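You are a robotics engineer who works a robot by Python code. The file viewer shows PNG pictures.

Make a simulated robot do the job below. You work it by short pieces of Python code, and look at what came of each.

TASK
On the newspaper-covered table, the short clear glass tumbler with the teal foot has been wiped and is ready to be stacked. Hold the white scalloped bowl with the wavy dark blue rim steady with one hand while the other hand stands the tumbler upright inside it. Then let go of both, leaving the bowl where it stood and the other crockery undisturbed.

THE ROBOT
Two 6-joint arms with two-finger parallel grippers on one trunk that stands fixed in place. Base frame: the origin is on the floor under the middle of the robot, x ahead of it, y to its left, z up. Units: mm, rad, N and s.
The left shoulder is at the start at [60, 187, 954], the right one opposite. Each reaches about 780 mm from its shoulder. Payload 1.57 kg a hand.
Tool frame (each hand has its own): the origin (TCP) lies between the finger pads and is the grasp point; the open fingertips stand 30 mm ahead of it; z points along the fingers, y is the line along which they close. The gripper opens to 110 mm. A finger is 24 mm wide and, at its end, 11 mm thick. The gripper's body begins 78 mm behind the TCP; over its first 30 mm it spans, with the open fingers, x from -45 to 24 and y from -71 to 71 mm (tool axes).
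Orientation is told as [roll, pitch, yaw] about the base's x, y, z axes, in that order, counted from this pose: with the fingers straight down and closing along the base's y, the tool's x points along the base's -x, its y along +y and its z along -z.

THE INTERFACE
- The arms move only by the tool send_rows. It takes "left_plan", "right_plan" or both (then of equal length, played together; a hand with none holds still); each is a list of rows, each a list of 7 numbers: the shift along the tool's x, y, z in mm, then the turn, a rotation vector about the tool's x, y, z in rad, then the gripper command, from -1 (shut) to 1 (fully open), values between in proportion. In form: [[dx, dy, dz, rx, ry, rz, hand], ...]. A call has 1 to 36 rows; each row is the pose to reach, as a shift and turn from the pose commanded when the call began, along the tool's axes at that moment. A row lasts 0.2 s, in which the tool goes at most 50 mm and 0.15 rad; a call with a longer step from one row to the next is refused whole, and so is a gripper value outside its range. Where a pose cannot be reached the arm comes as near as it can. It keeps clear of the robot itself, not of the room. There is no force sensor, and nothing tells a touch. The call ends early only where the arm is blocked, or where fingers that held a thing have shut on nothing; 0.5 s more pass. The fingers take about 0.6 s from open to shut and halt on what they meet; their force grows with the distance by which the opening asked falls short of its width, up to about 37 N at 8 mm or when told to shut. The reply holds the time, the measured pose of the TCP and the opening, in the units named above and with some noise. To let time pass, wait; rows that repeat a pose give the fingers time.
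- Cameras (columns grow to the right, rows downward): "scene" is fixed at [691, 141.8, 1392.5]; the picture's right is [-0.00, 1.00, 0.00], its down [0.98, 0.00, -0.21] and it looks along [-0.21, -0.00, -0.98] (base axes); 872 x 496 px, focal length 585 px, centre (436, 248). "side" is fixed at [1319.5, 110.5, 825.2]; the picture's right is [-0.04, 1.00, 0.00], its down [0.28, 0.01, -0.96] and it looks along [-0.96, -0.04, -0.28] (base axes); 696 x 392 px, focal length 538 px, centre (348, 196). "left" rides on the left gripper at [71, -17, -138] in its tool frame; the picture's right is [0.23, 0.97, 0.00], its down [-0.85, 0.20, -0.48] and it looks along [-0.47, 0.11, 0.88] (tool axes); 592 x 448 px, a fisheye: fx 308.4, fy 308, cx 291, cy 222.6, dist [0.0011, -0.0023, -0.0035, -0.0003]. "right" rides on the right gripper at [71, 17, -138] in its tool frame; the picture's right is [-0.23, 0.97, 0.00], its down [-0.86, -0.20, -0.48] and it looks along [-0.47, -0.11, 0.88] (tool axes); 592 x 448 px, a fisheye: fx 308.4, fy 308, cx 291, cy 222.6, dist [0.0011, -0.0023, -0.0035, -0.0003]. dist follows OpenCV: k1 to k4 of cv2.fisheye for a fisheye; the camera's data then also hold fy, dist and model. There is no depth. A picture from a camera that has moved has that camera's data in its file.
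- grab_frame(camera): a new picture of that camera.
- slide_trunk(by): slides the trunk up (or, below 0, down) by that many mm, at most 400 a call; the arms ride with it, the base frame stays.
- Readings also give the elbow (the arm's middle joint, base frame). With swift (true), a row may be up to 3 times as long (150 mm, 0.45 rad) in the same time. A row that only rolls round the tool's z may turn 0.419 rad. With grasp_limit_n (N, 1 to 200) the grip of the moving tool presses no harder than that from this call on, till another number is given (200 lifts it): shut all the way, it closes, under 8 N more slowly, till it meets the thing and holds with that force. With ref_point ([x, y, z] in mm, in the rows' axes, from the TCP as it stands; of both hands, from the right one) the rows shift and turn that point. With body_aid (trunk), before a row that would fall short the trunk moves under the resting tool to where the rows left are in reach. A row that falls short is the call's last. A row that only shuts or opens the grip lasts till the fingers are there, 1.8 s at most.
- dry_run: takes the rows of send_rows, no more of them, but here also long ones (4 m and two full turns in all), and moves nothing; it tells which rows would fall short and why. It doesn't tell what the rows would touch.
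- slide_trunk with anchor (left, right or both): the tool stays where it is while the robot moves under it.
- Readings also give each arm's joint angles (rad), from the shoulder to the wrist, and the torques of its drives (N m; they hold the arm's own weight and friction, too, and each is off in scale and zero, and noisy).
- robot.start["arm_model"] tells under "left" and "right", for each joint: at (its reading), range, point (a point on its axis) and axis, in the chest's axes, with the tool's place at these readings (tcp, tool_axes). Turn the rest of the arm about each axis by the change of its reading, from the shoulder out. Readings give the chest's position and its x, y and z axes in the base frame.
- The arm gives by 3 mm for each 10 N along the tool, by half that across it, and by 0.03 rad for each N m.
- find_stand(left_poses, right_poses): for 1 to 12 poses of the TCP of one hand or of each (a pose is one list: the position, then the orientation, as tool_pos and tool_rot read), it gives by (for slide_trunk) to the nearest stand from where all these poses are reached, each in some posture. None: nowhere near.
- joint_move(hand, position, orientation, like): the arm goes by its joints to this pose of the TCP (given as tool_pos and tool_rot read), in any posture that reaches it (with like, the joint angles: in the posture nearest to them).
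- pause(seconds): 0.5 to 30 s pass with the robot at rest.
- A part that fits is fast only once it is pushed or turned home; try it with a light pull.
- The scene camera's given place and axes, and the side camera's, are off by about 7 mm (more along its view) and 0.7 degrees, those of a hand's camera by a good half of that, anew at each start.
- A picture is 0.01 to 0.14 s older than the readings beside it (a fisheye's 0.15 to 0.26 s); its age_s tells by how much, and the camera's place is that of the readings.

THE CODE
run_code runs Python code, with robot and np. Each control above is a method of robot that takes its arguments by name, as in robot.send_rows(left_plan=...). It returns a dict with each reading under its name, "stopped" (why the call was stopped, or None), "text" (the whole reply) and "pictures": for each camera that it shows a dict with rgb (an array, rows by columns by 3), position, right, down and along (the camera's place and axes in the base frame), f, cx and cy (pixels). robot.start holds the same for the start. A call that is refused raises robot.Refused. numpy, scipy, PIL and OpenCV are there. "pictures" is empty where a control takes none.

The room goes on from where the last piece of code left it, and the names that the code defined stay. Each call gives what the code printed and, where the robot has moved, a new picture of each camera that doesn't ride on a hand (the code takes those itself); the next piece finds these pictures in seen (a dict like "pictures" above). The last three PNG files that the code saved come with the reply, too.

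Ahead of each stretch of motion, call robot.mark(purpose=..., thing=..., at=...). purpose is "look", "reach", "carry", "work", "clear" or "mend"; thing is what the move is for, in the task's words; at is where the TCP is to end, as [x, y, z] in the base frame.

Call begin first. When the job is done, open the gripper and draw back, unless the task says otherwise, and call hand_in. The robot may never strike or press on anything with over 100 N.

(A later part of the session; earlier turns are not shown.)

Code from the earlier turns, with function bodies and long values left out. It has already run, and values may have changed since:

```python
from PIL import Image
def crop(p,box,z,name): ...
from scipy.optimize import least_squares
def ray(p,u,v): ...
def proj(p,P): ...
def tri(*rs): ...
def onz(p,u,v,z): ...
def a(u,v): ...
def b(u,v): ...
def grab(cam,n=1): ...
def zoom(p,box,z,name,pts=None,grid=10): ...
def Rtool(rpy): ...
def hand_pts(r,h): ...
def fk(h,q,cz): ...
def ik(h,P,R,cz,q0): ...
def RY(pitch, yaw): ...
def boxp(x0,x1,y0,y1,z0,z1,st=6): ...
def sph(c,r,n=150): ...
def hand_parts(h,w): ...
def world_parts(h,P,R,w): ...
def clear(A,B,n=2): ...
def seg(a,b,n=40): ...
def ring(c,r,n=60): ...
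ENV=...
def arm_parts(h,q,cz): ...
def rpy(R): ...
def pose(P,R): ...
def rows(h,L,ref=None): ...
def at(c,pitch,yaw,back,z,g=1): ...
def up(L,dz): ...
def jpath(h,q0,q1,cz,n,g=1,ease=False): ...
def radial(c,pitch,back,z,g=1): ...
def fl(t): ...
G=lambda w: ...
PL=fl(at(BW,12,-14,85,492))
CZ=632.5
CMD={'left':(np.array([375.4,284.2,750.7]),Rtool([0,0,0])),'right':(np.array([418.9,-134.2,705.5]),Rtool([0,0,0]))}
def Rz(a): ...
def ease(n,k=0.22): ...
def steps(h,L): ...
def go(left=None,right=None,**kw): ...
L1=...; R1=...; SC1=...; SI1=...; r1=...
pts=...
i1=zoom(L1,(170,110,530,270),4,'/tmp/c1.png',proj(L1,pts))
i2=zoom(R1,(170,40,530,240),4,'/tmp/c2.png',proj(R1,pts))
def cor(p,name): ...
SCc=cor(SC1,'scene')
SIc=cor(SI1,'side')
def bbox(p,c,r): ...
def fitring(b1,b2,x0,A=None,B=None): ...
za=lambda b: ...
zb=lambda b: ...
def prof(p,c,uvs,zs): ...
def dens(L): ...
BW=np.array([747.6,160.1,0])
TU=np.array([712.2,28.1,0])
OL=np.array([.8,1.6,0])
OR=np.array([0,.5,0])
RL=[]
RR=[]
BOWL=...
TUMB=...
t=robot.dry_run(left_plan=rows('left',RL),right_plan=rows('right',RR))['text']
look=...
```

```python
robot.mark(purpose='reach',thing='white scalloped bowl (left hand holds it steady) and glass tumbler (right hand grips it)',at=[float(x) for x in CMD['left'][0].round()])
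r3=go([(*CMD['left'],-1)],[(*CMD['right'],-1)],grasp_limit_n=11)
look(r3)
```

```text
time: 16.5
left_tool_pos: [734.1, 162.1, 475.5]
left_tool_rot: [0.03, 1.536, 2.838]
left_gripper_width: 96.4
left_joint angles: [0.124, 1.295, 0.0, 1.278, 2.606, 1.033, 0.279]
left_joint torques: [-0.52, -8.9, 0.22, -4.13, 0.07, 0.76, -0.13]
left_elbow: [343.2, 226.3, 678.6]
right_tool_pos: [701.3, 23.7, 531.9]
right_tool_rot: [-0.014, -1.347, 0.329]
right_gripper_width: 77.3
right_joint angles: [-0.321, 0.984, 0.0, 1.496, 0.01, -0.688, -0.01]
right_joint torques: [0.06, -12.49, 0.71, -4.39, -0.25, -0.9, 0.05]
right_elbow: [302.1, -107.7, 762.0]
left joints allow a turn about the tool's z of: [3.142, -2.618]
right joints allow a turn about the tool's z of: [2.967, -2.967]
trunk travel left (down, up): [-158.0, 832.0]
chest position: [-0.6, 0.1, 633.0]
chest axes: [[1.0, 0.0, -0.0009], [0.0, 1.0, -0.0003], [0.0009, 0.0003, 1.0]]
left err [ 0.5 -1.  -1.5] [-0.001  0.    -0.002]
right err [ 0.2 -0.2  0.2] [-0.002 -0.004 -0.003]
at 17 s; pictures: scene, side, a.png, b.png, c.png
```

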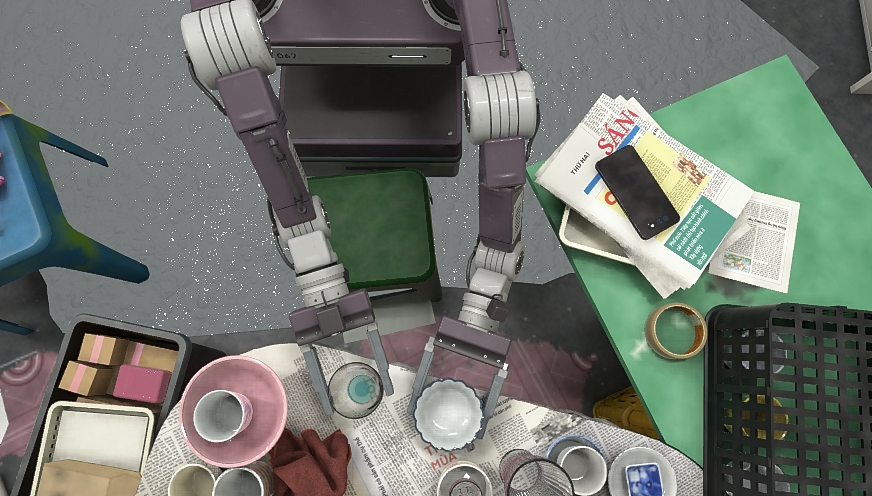

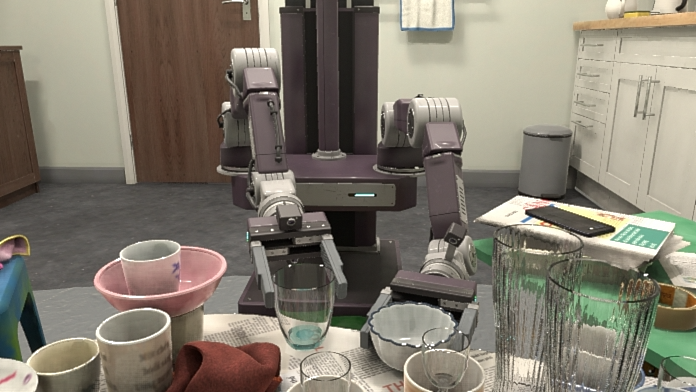

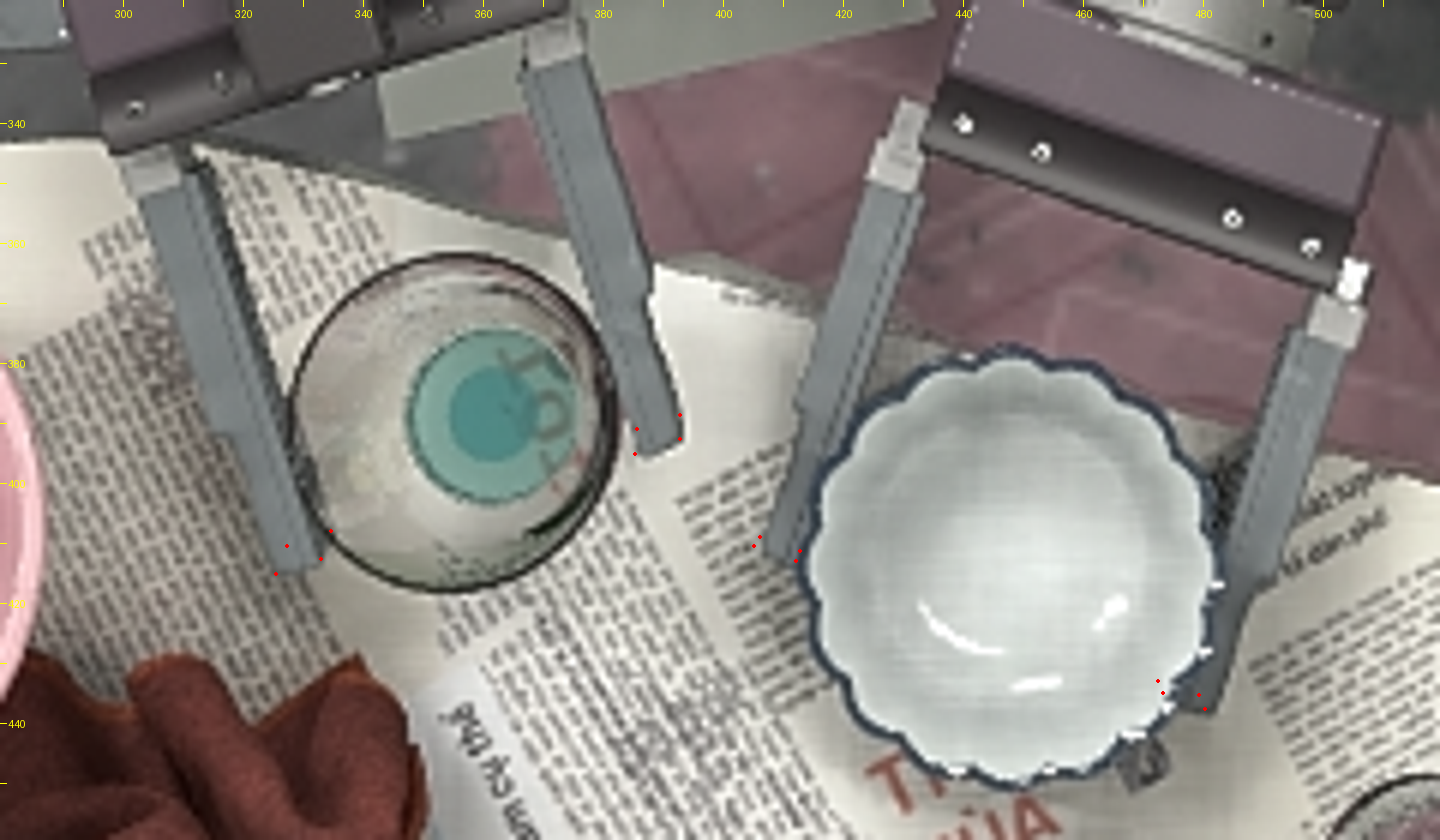

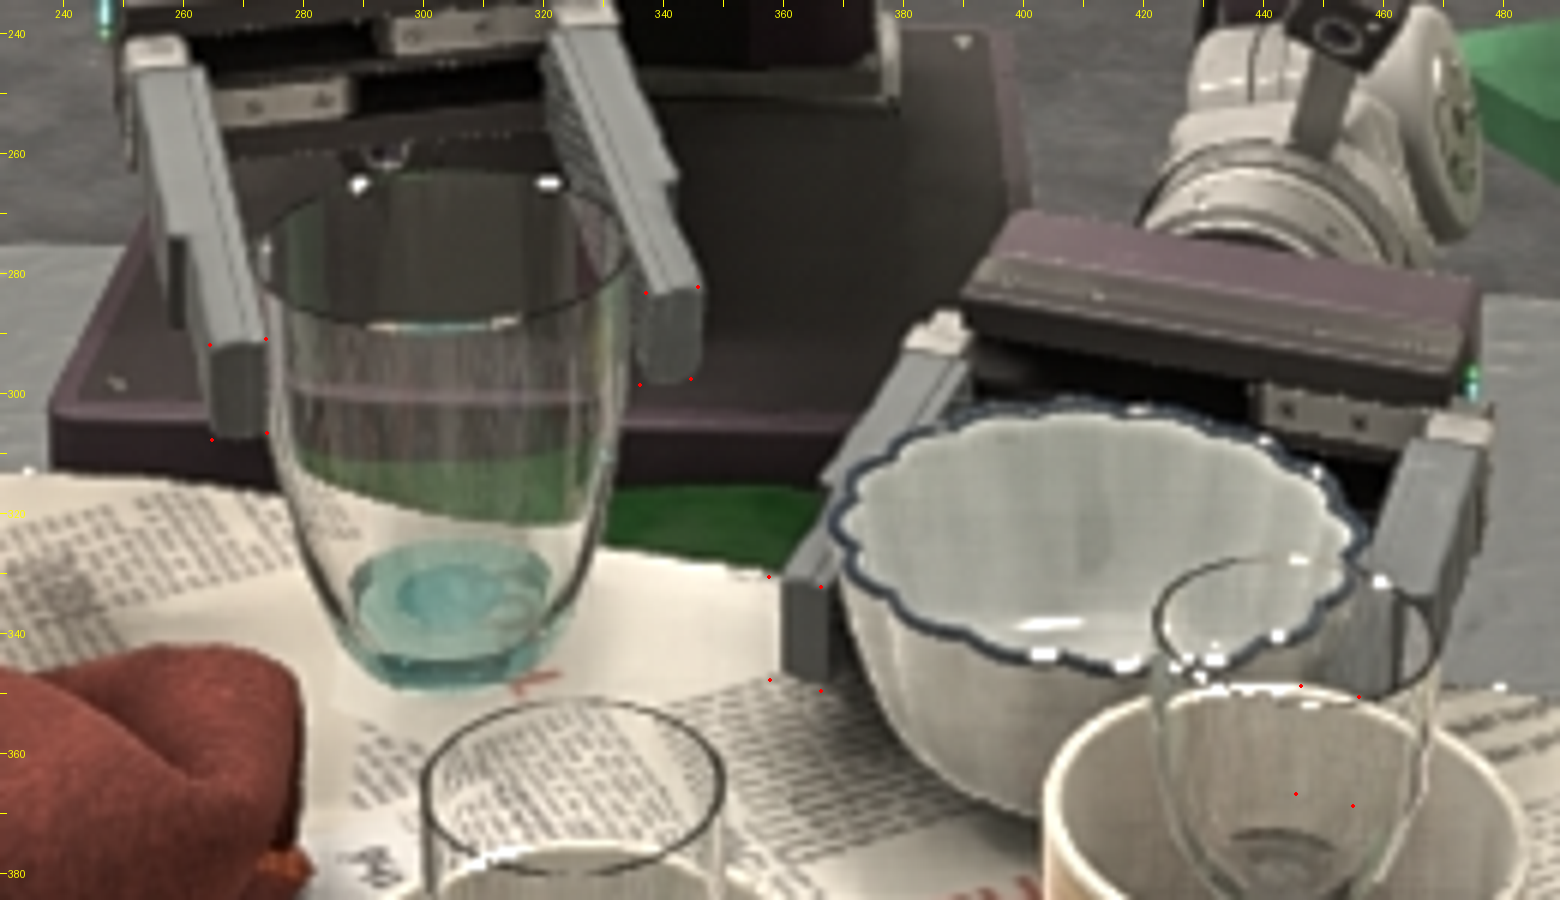

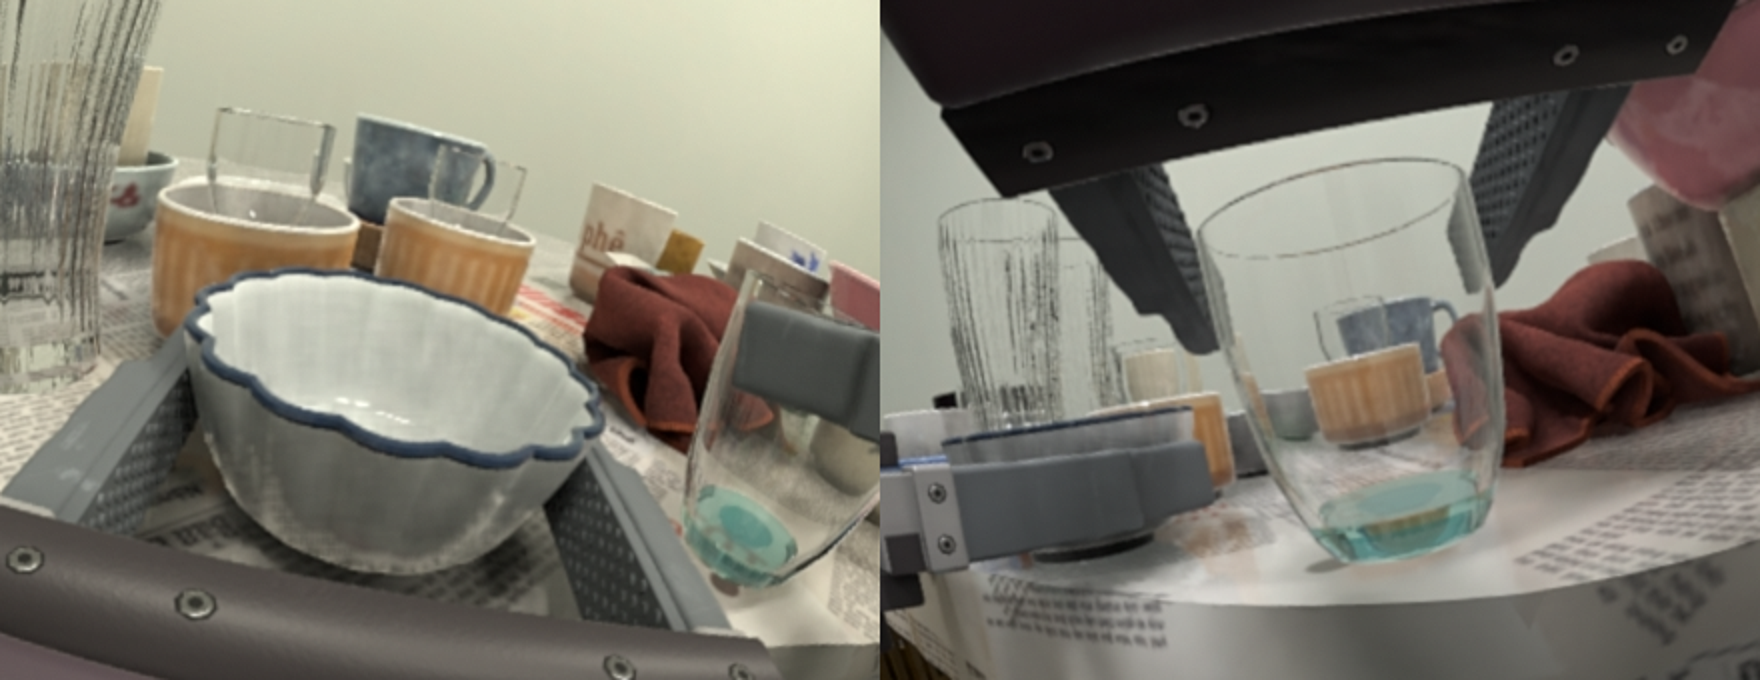

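```python
Rp_grasp=Rp;Lp_grasp=Lp;SIp_grasp=SIp
A0=TU-OR;B0=BW-[0,.3,0]
cp=np.array([A0,A0+[0,0,100],B0+[0,0,98],B0+[0,0,17]])
tt=np.linspace(0,1,400)[:,None];C=(1-tt)**3*cp[0]+3*tt*(1-tt)**2*cp[1]+3*tt**2*(1-tt)*cp[2]+tt**3*cp[3]
sl=np.r_[0,np.cumsum(np.linalg.norm(np.diff(C,axis=0),axis=1))]
path=[np.array([np.interp(t*sl[-1],sl,C[:,k]) for k in range(3)]) for t in ease(20,.28)]
RR=[radial(c,13,12,529+c[2],-1) for c in path]
TB=np.r_[TUMB['tumb'],ring([*TU[:2],451.5],20),ring([*TU[:2],458],24)]-TU
LH=world_parts('left',*CMD['left'],96)
qr=np.array(r3['right_joint angles']);m=99
for c,rr in zip(path,RR):
    qr,e=ik('right',rr[0],rr[1],CZ,qr)
    c1=clear({'t':TB+c},{**BOWL,**LH,'mug':ENV['mug'],'tall':ENV['tall']},1);c2=clear(world_parts('right',rr[0],rr[1],78),{**LH,**ENV,**BOWL},1);m=min(m,c1[0][0],c2[0][0])
    print(c.round(),qr.round(2),c1,c2)
t=robot.dry_run(right_plan=rows('right',RR))['text'];print(t,m)
if t.startswith('every') and m>=12:
    robot.mark(purpose='carry',thing='glass tumbler with the teal foot, into the white scalloped bowl',at=[float(x) for x in radial(B0,13,12,536)[0].round()])
    r4=go(right=RR)
    look(r4)
```

```text
[712.  28.   1.] [-0.32  0.98  0.    1.49 -0.   -0.67  0.  ] [(37, 't', 'f+')] [(33, 'f+', 'f+')]
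[712.  28.   5.] [-0.32  0.97  0.    1.49 -0.   -0.66  0.  ] [(38, 't', 'f+')] [(35, 'f-', 'pink')]
[712.  28.  12.] [-0.32  0.95  0.    1.49 -0.   -0.65  0.  ] [(38, 't', 'f+')] [(35, 'f-', 'pink')]
[713.  30.  21.] [-0.32  0.93  0.    1.49 -0.   -0.62  0.  ] [(40, 't', 'f+')] [(36, 'f-', 'pink')]
[714.  33.  33.] [-0.33  0.91  0.    1.48 -0.   -0.59  0.  ] [(40, 't', 'f+')] [(39, 'f-', 'pink')]
[715.  40.  46.] [-0.33  0.89  0.    1.46 -0.   -0.55  0.  ] [(39, 't', 'f+')] [(46, 'f-', 'pink')]
[718.  49.  57.] [-0.35  0.88  0.    1.42 -0.   -0.51  0.  ] [(36, 't', 'f+')] [(57, 'f-', 'pink')]
[721.  61.  66.] [-0.36  0.89  0.    1.37 -0.   -0.46  0.  ] [(34, 't', 'f+')] [(70, 'f-', 'pink')]
[725.  74.  72.] [-0.37  0.9   0.    1.31 -0.   -0.41  0.  ] [(28, 't', 'bowl')] [(81, 'body', 'pink')]
[728.  88.  76.] [-0.39  0.93  0.    1.24 -0.   -0.37  0.  ] [(26, 't', 'bowl')] [(90, 'body', 'pink')]
[732. 103.  76.] [-0.41  0.96  0.    1.17 -0.   -0.33  0.  ] [(27, 't', 'bowl')] [(93, 'f+', 'bowl')]
[736. 117.  74.] [-0.42  1.    0.    1.09 -0.   -0.3   0.  ] [(24, 't', 'bowl')] [(82, 'cam', 'body')]
[740. 130.  68.] [-0.44  1.05  0.    1.01 -0.   -0.26  0.  ] [(19, 't', 'bowl')] [(69, 'cam', 'body')]
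[743. 142.  60.] [-0.45  1.11  0.    0.93 -0.   -0.24  0.  ] [(17, 't', 'bowl')] [(56, 'cam', 'body')]
[745. 151.  49.] [-0.46  1.16  0.    0.86 -0.   -0.22  0.  ] [(20, 't', 'bowl')] [(43, 'cam', 'body')]
[747. 156.  38.] [-0.46  1.2   0.    0.81 -0.   -0.22  0.  ] [(21, 't', 'bowl')] [(35, 'cam', 'body')]
[747. 159.  29.] [-0.47  1.23  0.    0.79 -0.   -0.22  0.  ] [(20, 't', 'bowl')] [(30, 'cam', 'body')]
[748. 160.  22.] [-0.47  1.25  0.    0.78 -0.   -0.23  0.  ] [(18, 't', 'f-')] [(28, 'cam', 'body')]
[748. 160.  18.] [-0.47  1.26  0.    0.77 -0.   -0.24  0.  ] [(16, 't', 'f-')] [(27, 'cam', 'body')]
[748. 160.  17.] [-0.47  1.26  0.    0.77 -0.   -0.24  0.  ] [(16, 't', 'f-')] [(27, 'cam', 'body')]
every row is in reach 16
time: 20.8
left_tool_pos: [733.8, 162.1, 475.3]
left_tool_rot: [0.051, 1.536, 2.863]
left_gripper_width: 96.4
left_joint angles: [0.124, 1.295, 0.0, 1.279, 2.606, 1.033, 0.279]
left_joint torques: [-0.38, -8.47, 0.46, -4.03, 0.06, 0.68, -0.12]
left_elbow: [343.2, 226.3, 678.6]
right_tool_pos: [737.5, 155.3, 547.6]
right_tool_rot: [0.009, -1.338, 0.457]
right_gripper_width: 77.3
right_joint angles: [-0.468, 1.265, 0.0, 0.775, 0.007, -0.239, -0.005]
right_joint torques: [-0.11, -17.15, 0.69, -6.7, -0.2, -1.65, 0.04]
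right_elbow: [311.3, -62.2, 688.8]
right joints allow a turn about the tool's z of: [2.967, -2.967]
trunk travel left (down, up): [-158.0, 832.0]
chest position: [-0.5, 0.2, 633.0]
chest axes: [[1.0, 0.0, -0.0011], [0.0, 1.0, -0.0004], [0.0011, 0.0004, 1.0]]
left err [ 0.2 -1.  -1.7] [-0.002  0.     0.002]
right err [ 0.3  0.8 -1.1] [-0.001  0.006 -0.002]
at 21 s; pictures: scene, side, a.png, b.png, c.png
```

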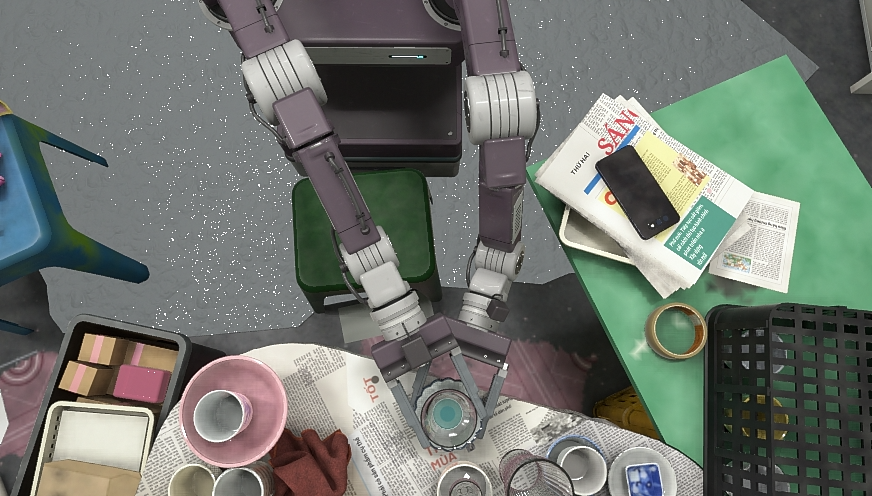

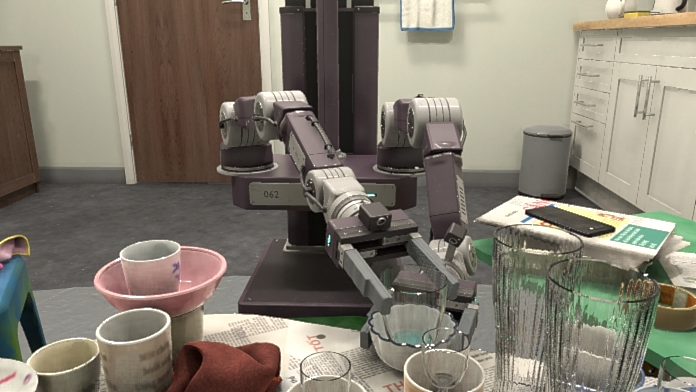

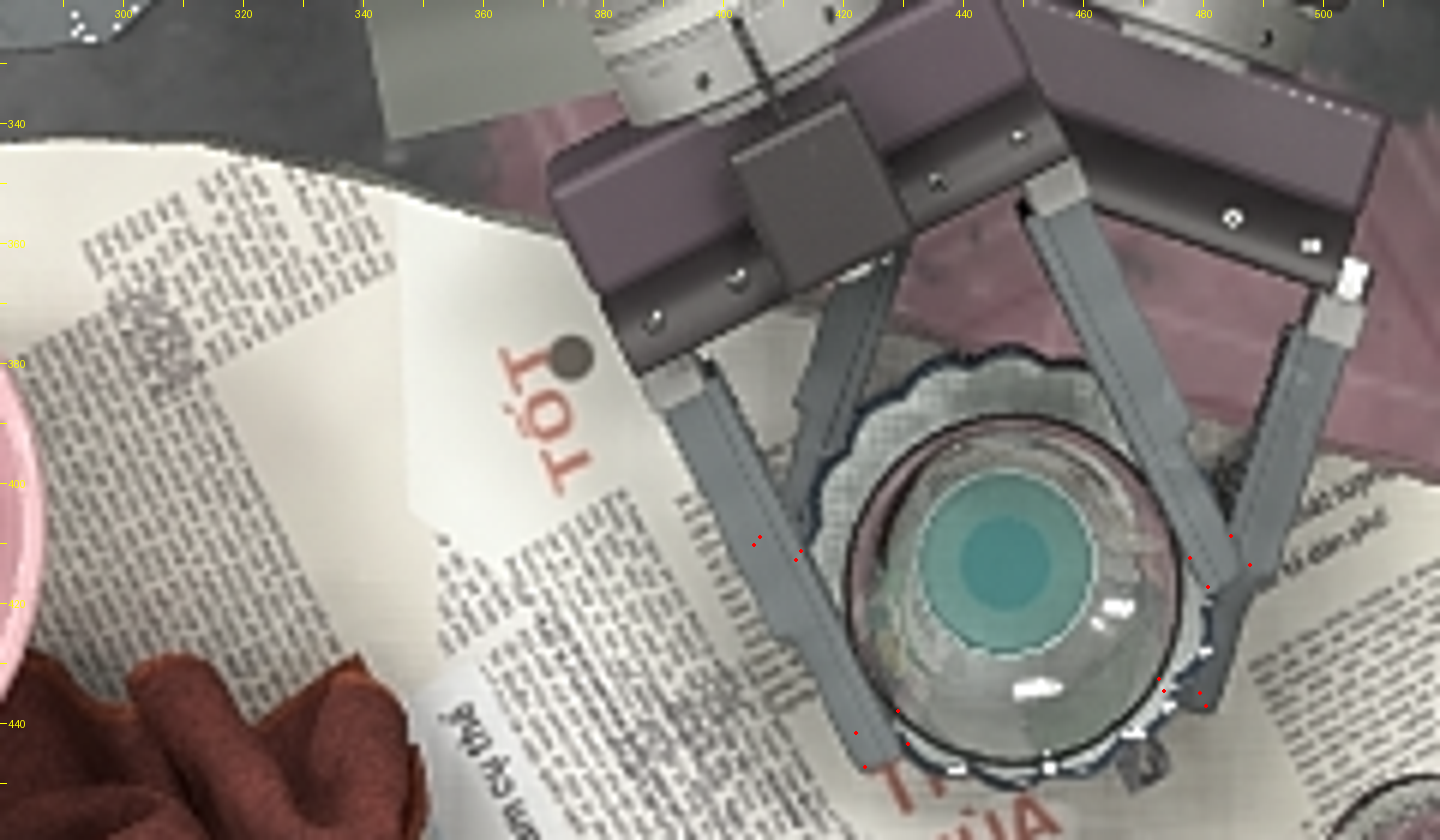

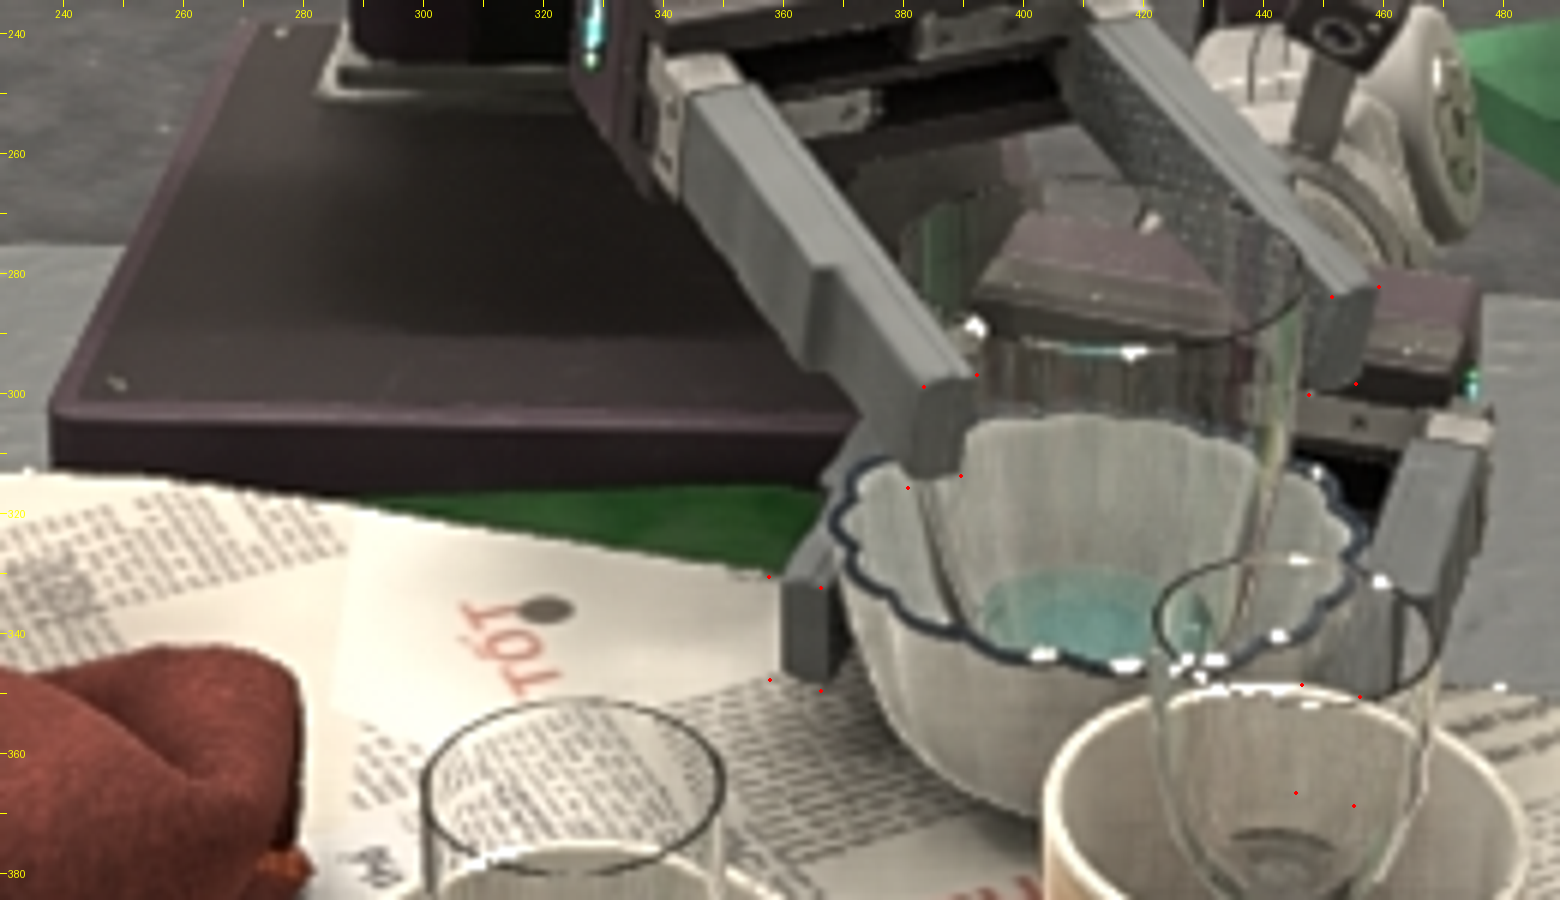

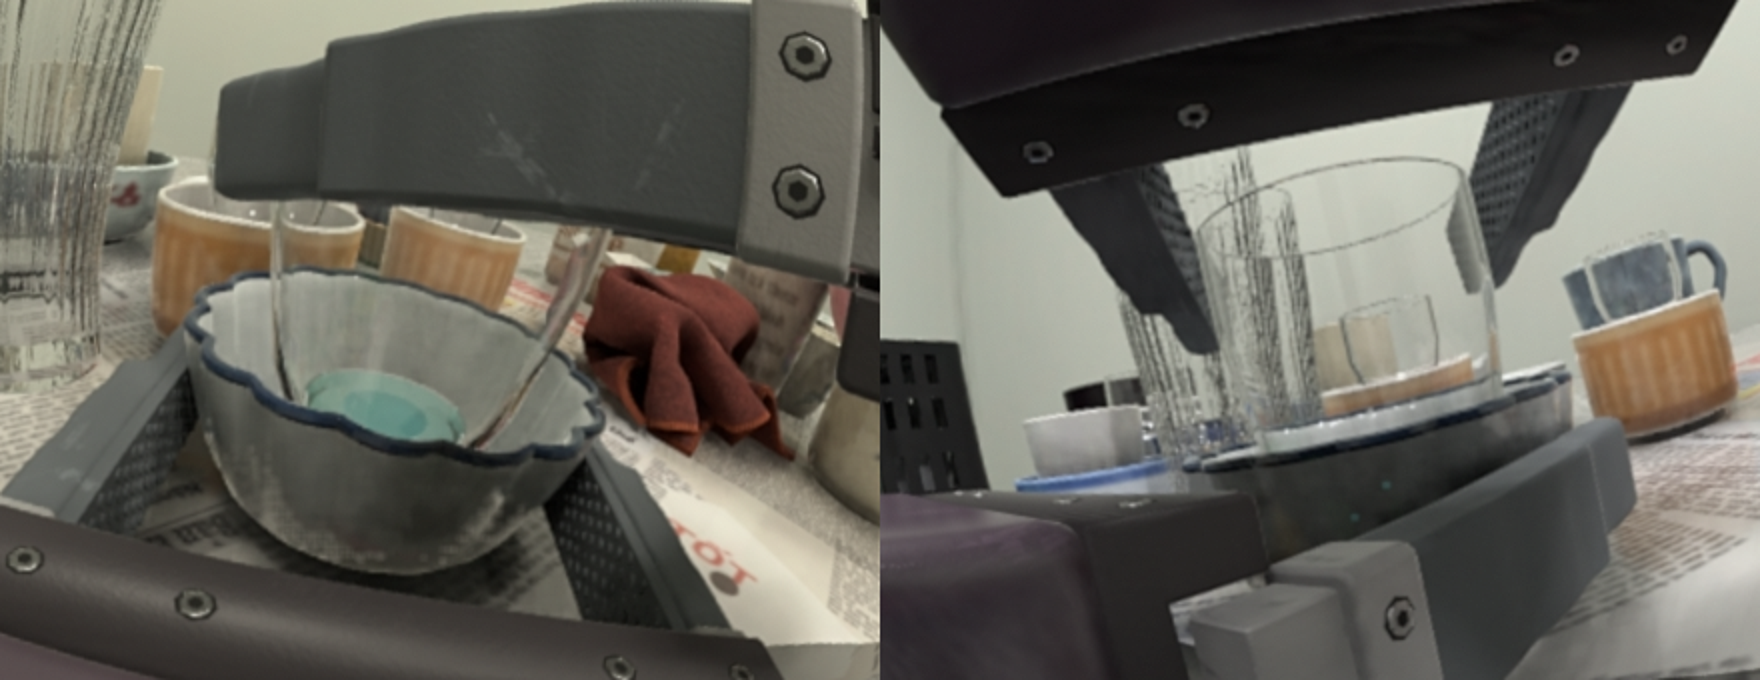

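```python
RR=[radial(B0,13,12,529+17-10*t,-1) for t in ease(6,.3)]
r5=go(right=RR)
look(r5)
```

```text
time: 22.2
left_tool_pos: [733.8, 162.1, 475.3]
left_tool_rot: [0.053, 1.537, 2.862]
left_gripper_width: 96.4
left_joint angles: [0.124, 1.295, 0.0, 1.278, 2.606, 1.035, 0.279]
left_joint torques: [-0.41, -8.81, 0.34, -3.8, 0.06, 0.56, -0.1]
left_elbow: [343.2, 226.3, 678.6]
right_tool_pos: [736.1, 154.6, 537.3]
right_tool_rot: [0.009, -1.338, 0.457]
right_gripper_width: 77.3
right_joint angles: [-0.468, 1.286, 0.0, 0.766, 0.007, -0.253, -0.003]
right_joint torques: [-0.06, -16.24, 0.89, -6.99, -0.23, -1.44, 0.07]
right_elbow: [312.8, -57.4, 678.9]
right joints allow a turn about the tool's z of: [2.967, -2.967]
trunk travel left (down, up): [-158.0, 832.0]
chest position: [-0.5, 0.2, 633.0]
chest axes: [[1.0, 0.0, -0.0011], [0.0, 1.0, -0.0004], [0.0011, 0.0004, 1.0]]
left err [ 0.2 -1.  -1.7] [-0.002 -0.001 -0.001]
right err [-1.1  0.1 -1.4] [-0.001  0.006 -0.002]
at 22 s; pictures: scene, side, a.png, b.png, c.png
```

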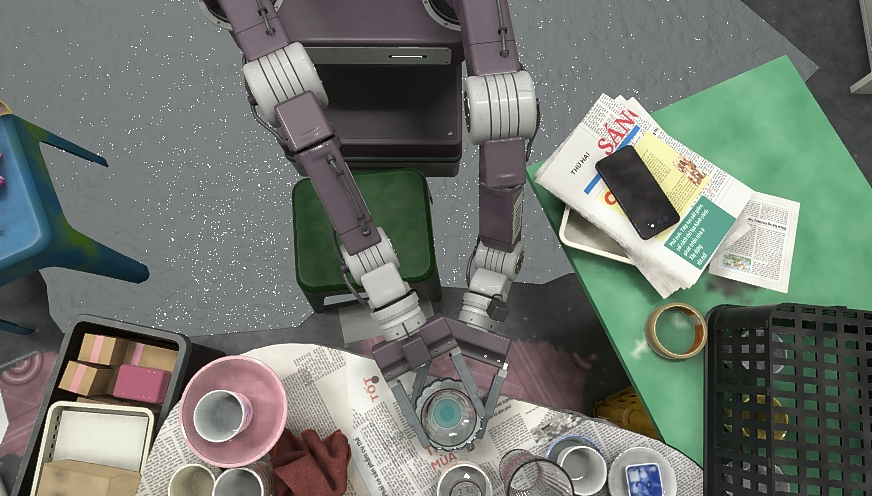

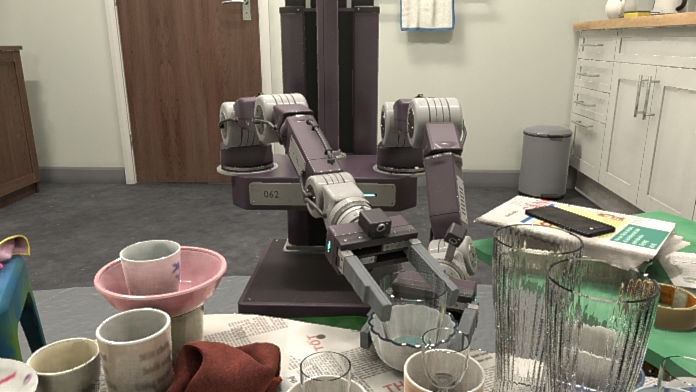

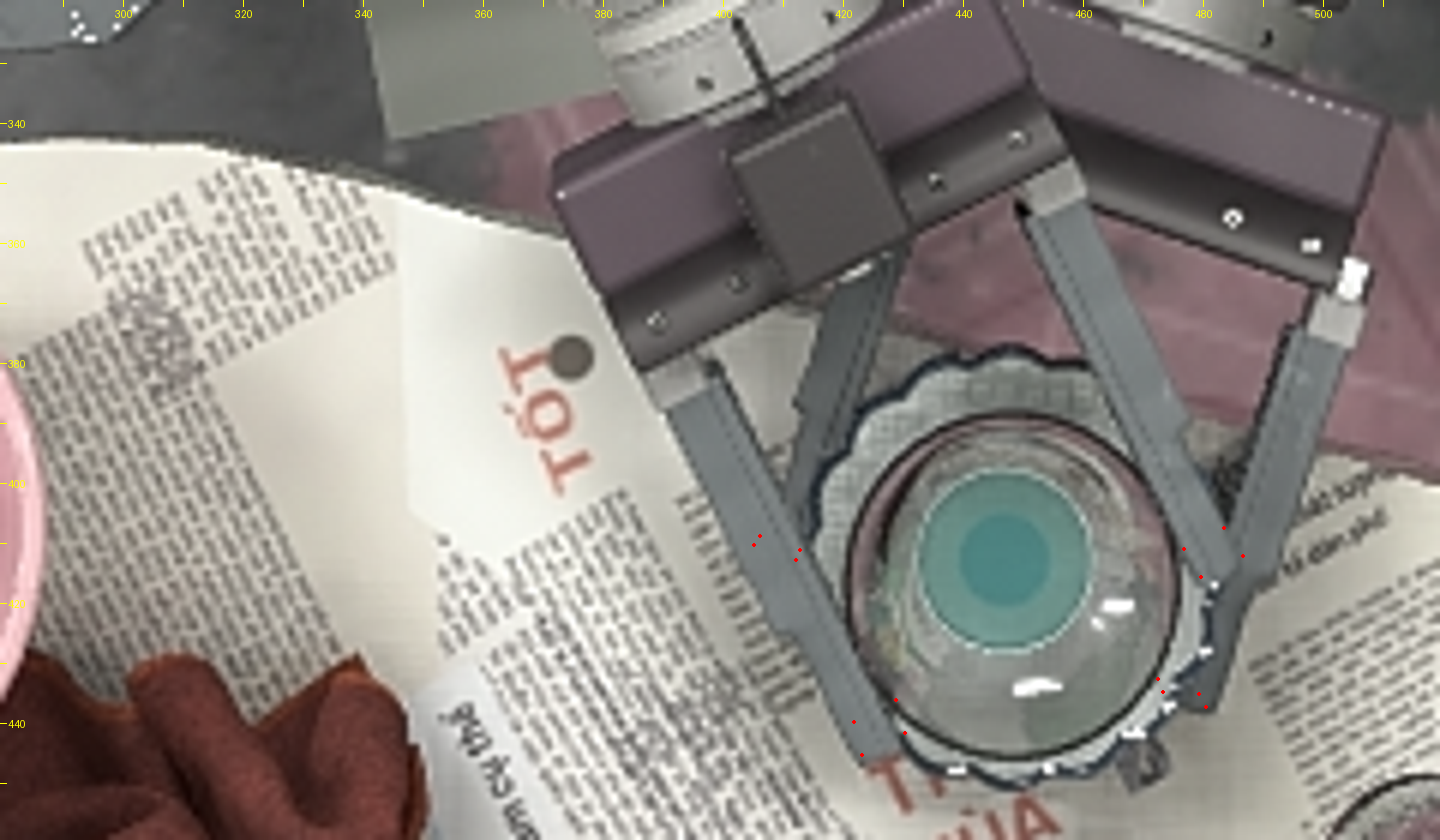

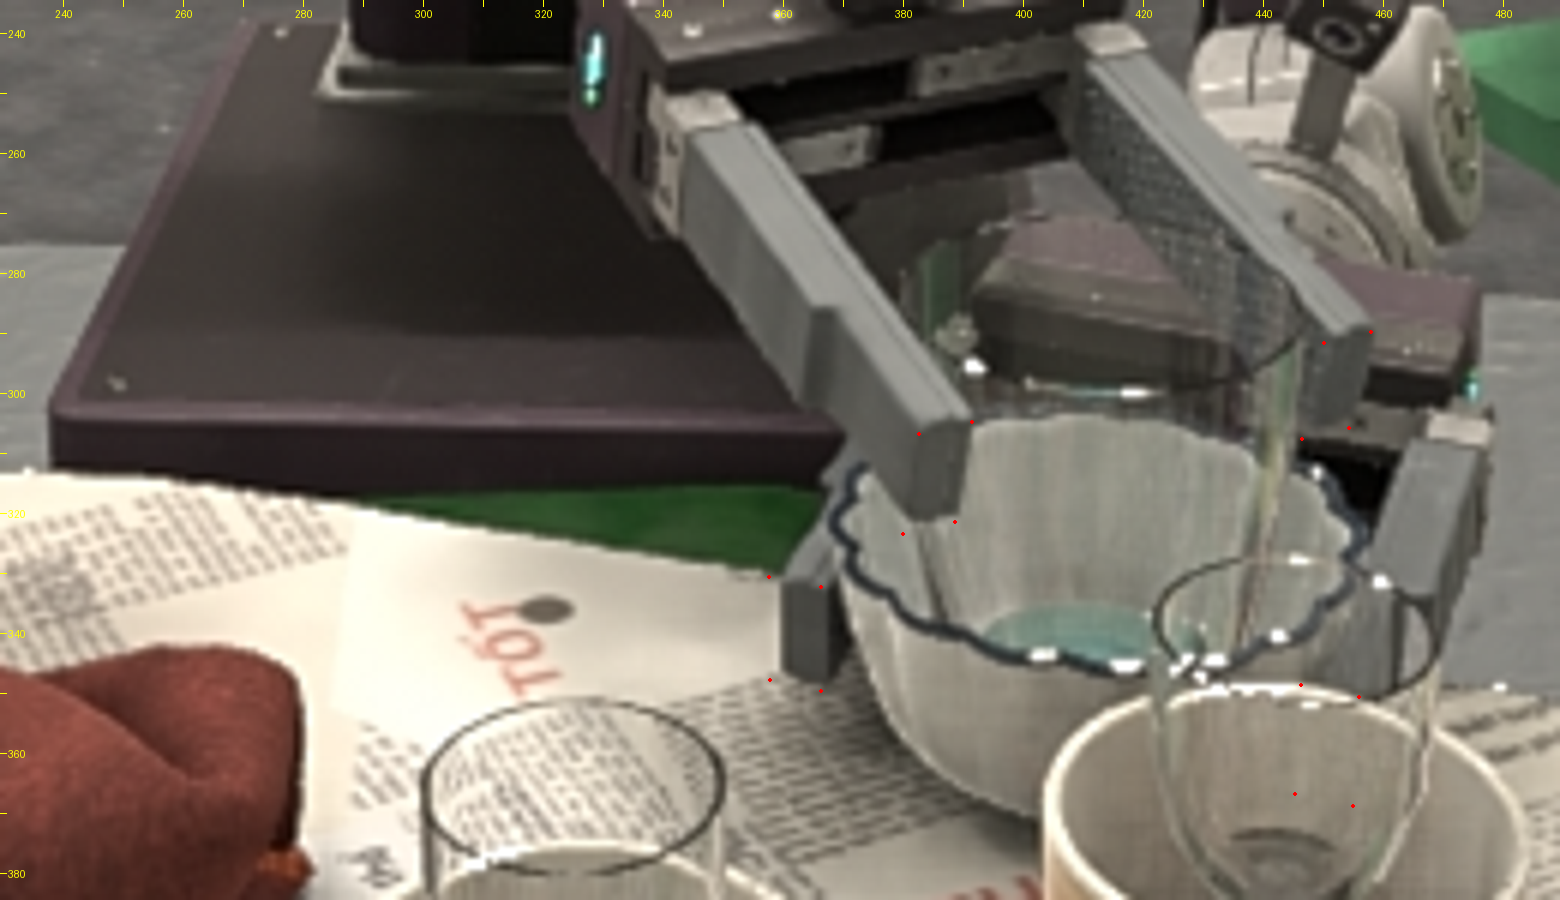

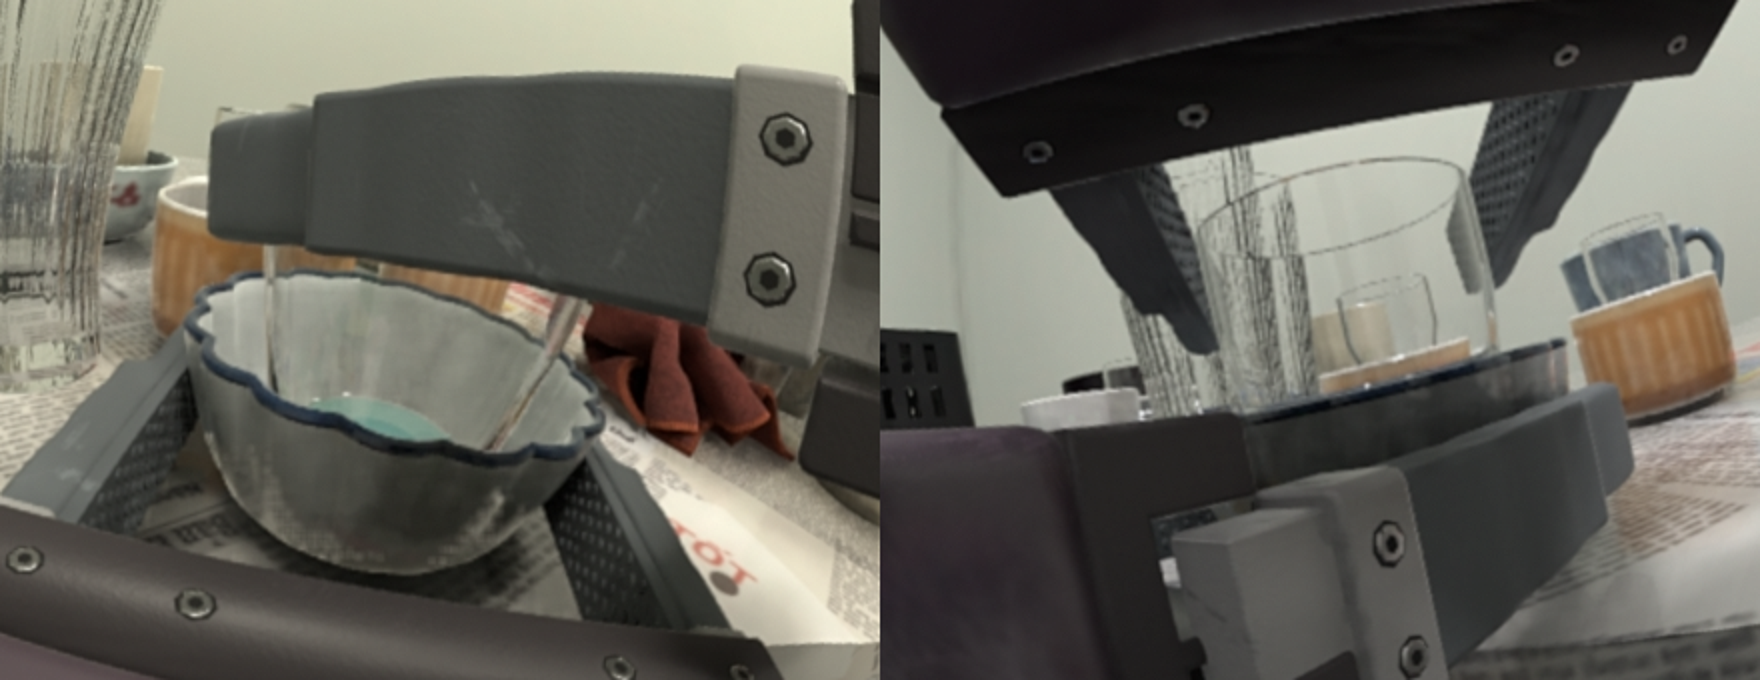

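```python
RR=[radial(B0,13,12,z,-1) for z in(535,534)]
r6=go(right=RR)
look(r6)
```

```text
time: 22.9
left_tool_pos: [733.8, 162.1, 475.3]
left_tool_rot: [0.053, 1.537, 2.862]
left_gripper_width: 96.4
left_joint angles: [0.124, 1.297, 0.0, 1.276, 2.606, 1.033, 0.281]
left_joint torques: [-0.65, -8.72, 0.44, -4.55, 0.12, 0.84, -0.08]
left_elbow: [343.2, 226.3, 678.6]
right_tool_pos: [738.9, 156.0, 539.2]
right_tool_rot: [0.01, -1.346, 0.458]
right_gripper_width: 77.3
right_joint angles: [-0.468, 1.293, 0.0, 0.757, 0.0, -0.255, 0.003]
right_joint torques: [1.36, -13.04, 0.73, -4.58, -0.16, -0.59, 0.01]
right_elbow: [312.2, -60.0, 677.1]
right joints allow a turn about the tool's z of: [2.967, -2.967]
trunk travel left (down, up): [-158.0, 832.0]
chest position: [-0.8, 0.2, 633.1]
chest axes: [[1.0, 0.0, -0.0006], [0.0, 1.0, -0.0004], [0.0006, 0.0004, 1.0]]
left err [ 0.2 -1.  -1.7] [-0.002 -0.001 -0.001]
right err [1.7 1.5 2.5] [ 0.003 -0.001  0.   ]
at 23 s; pictures: scene, side, a.png, b.png, c.png
```

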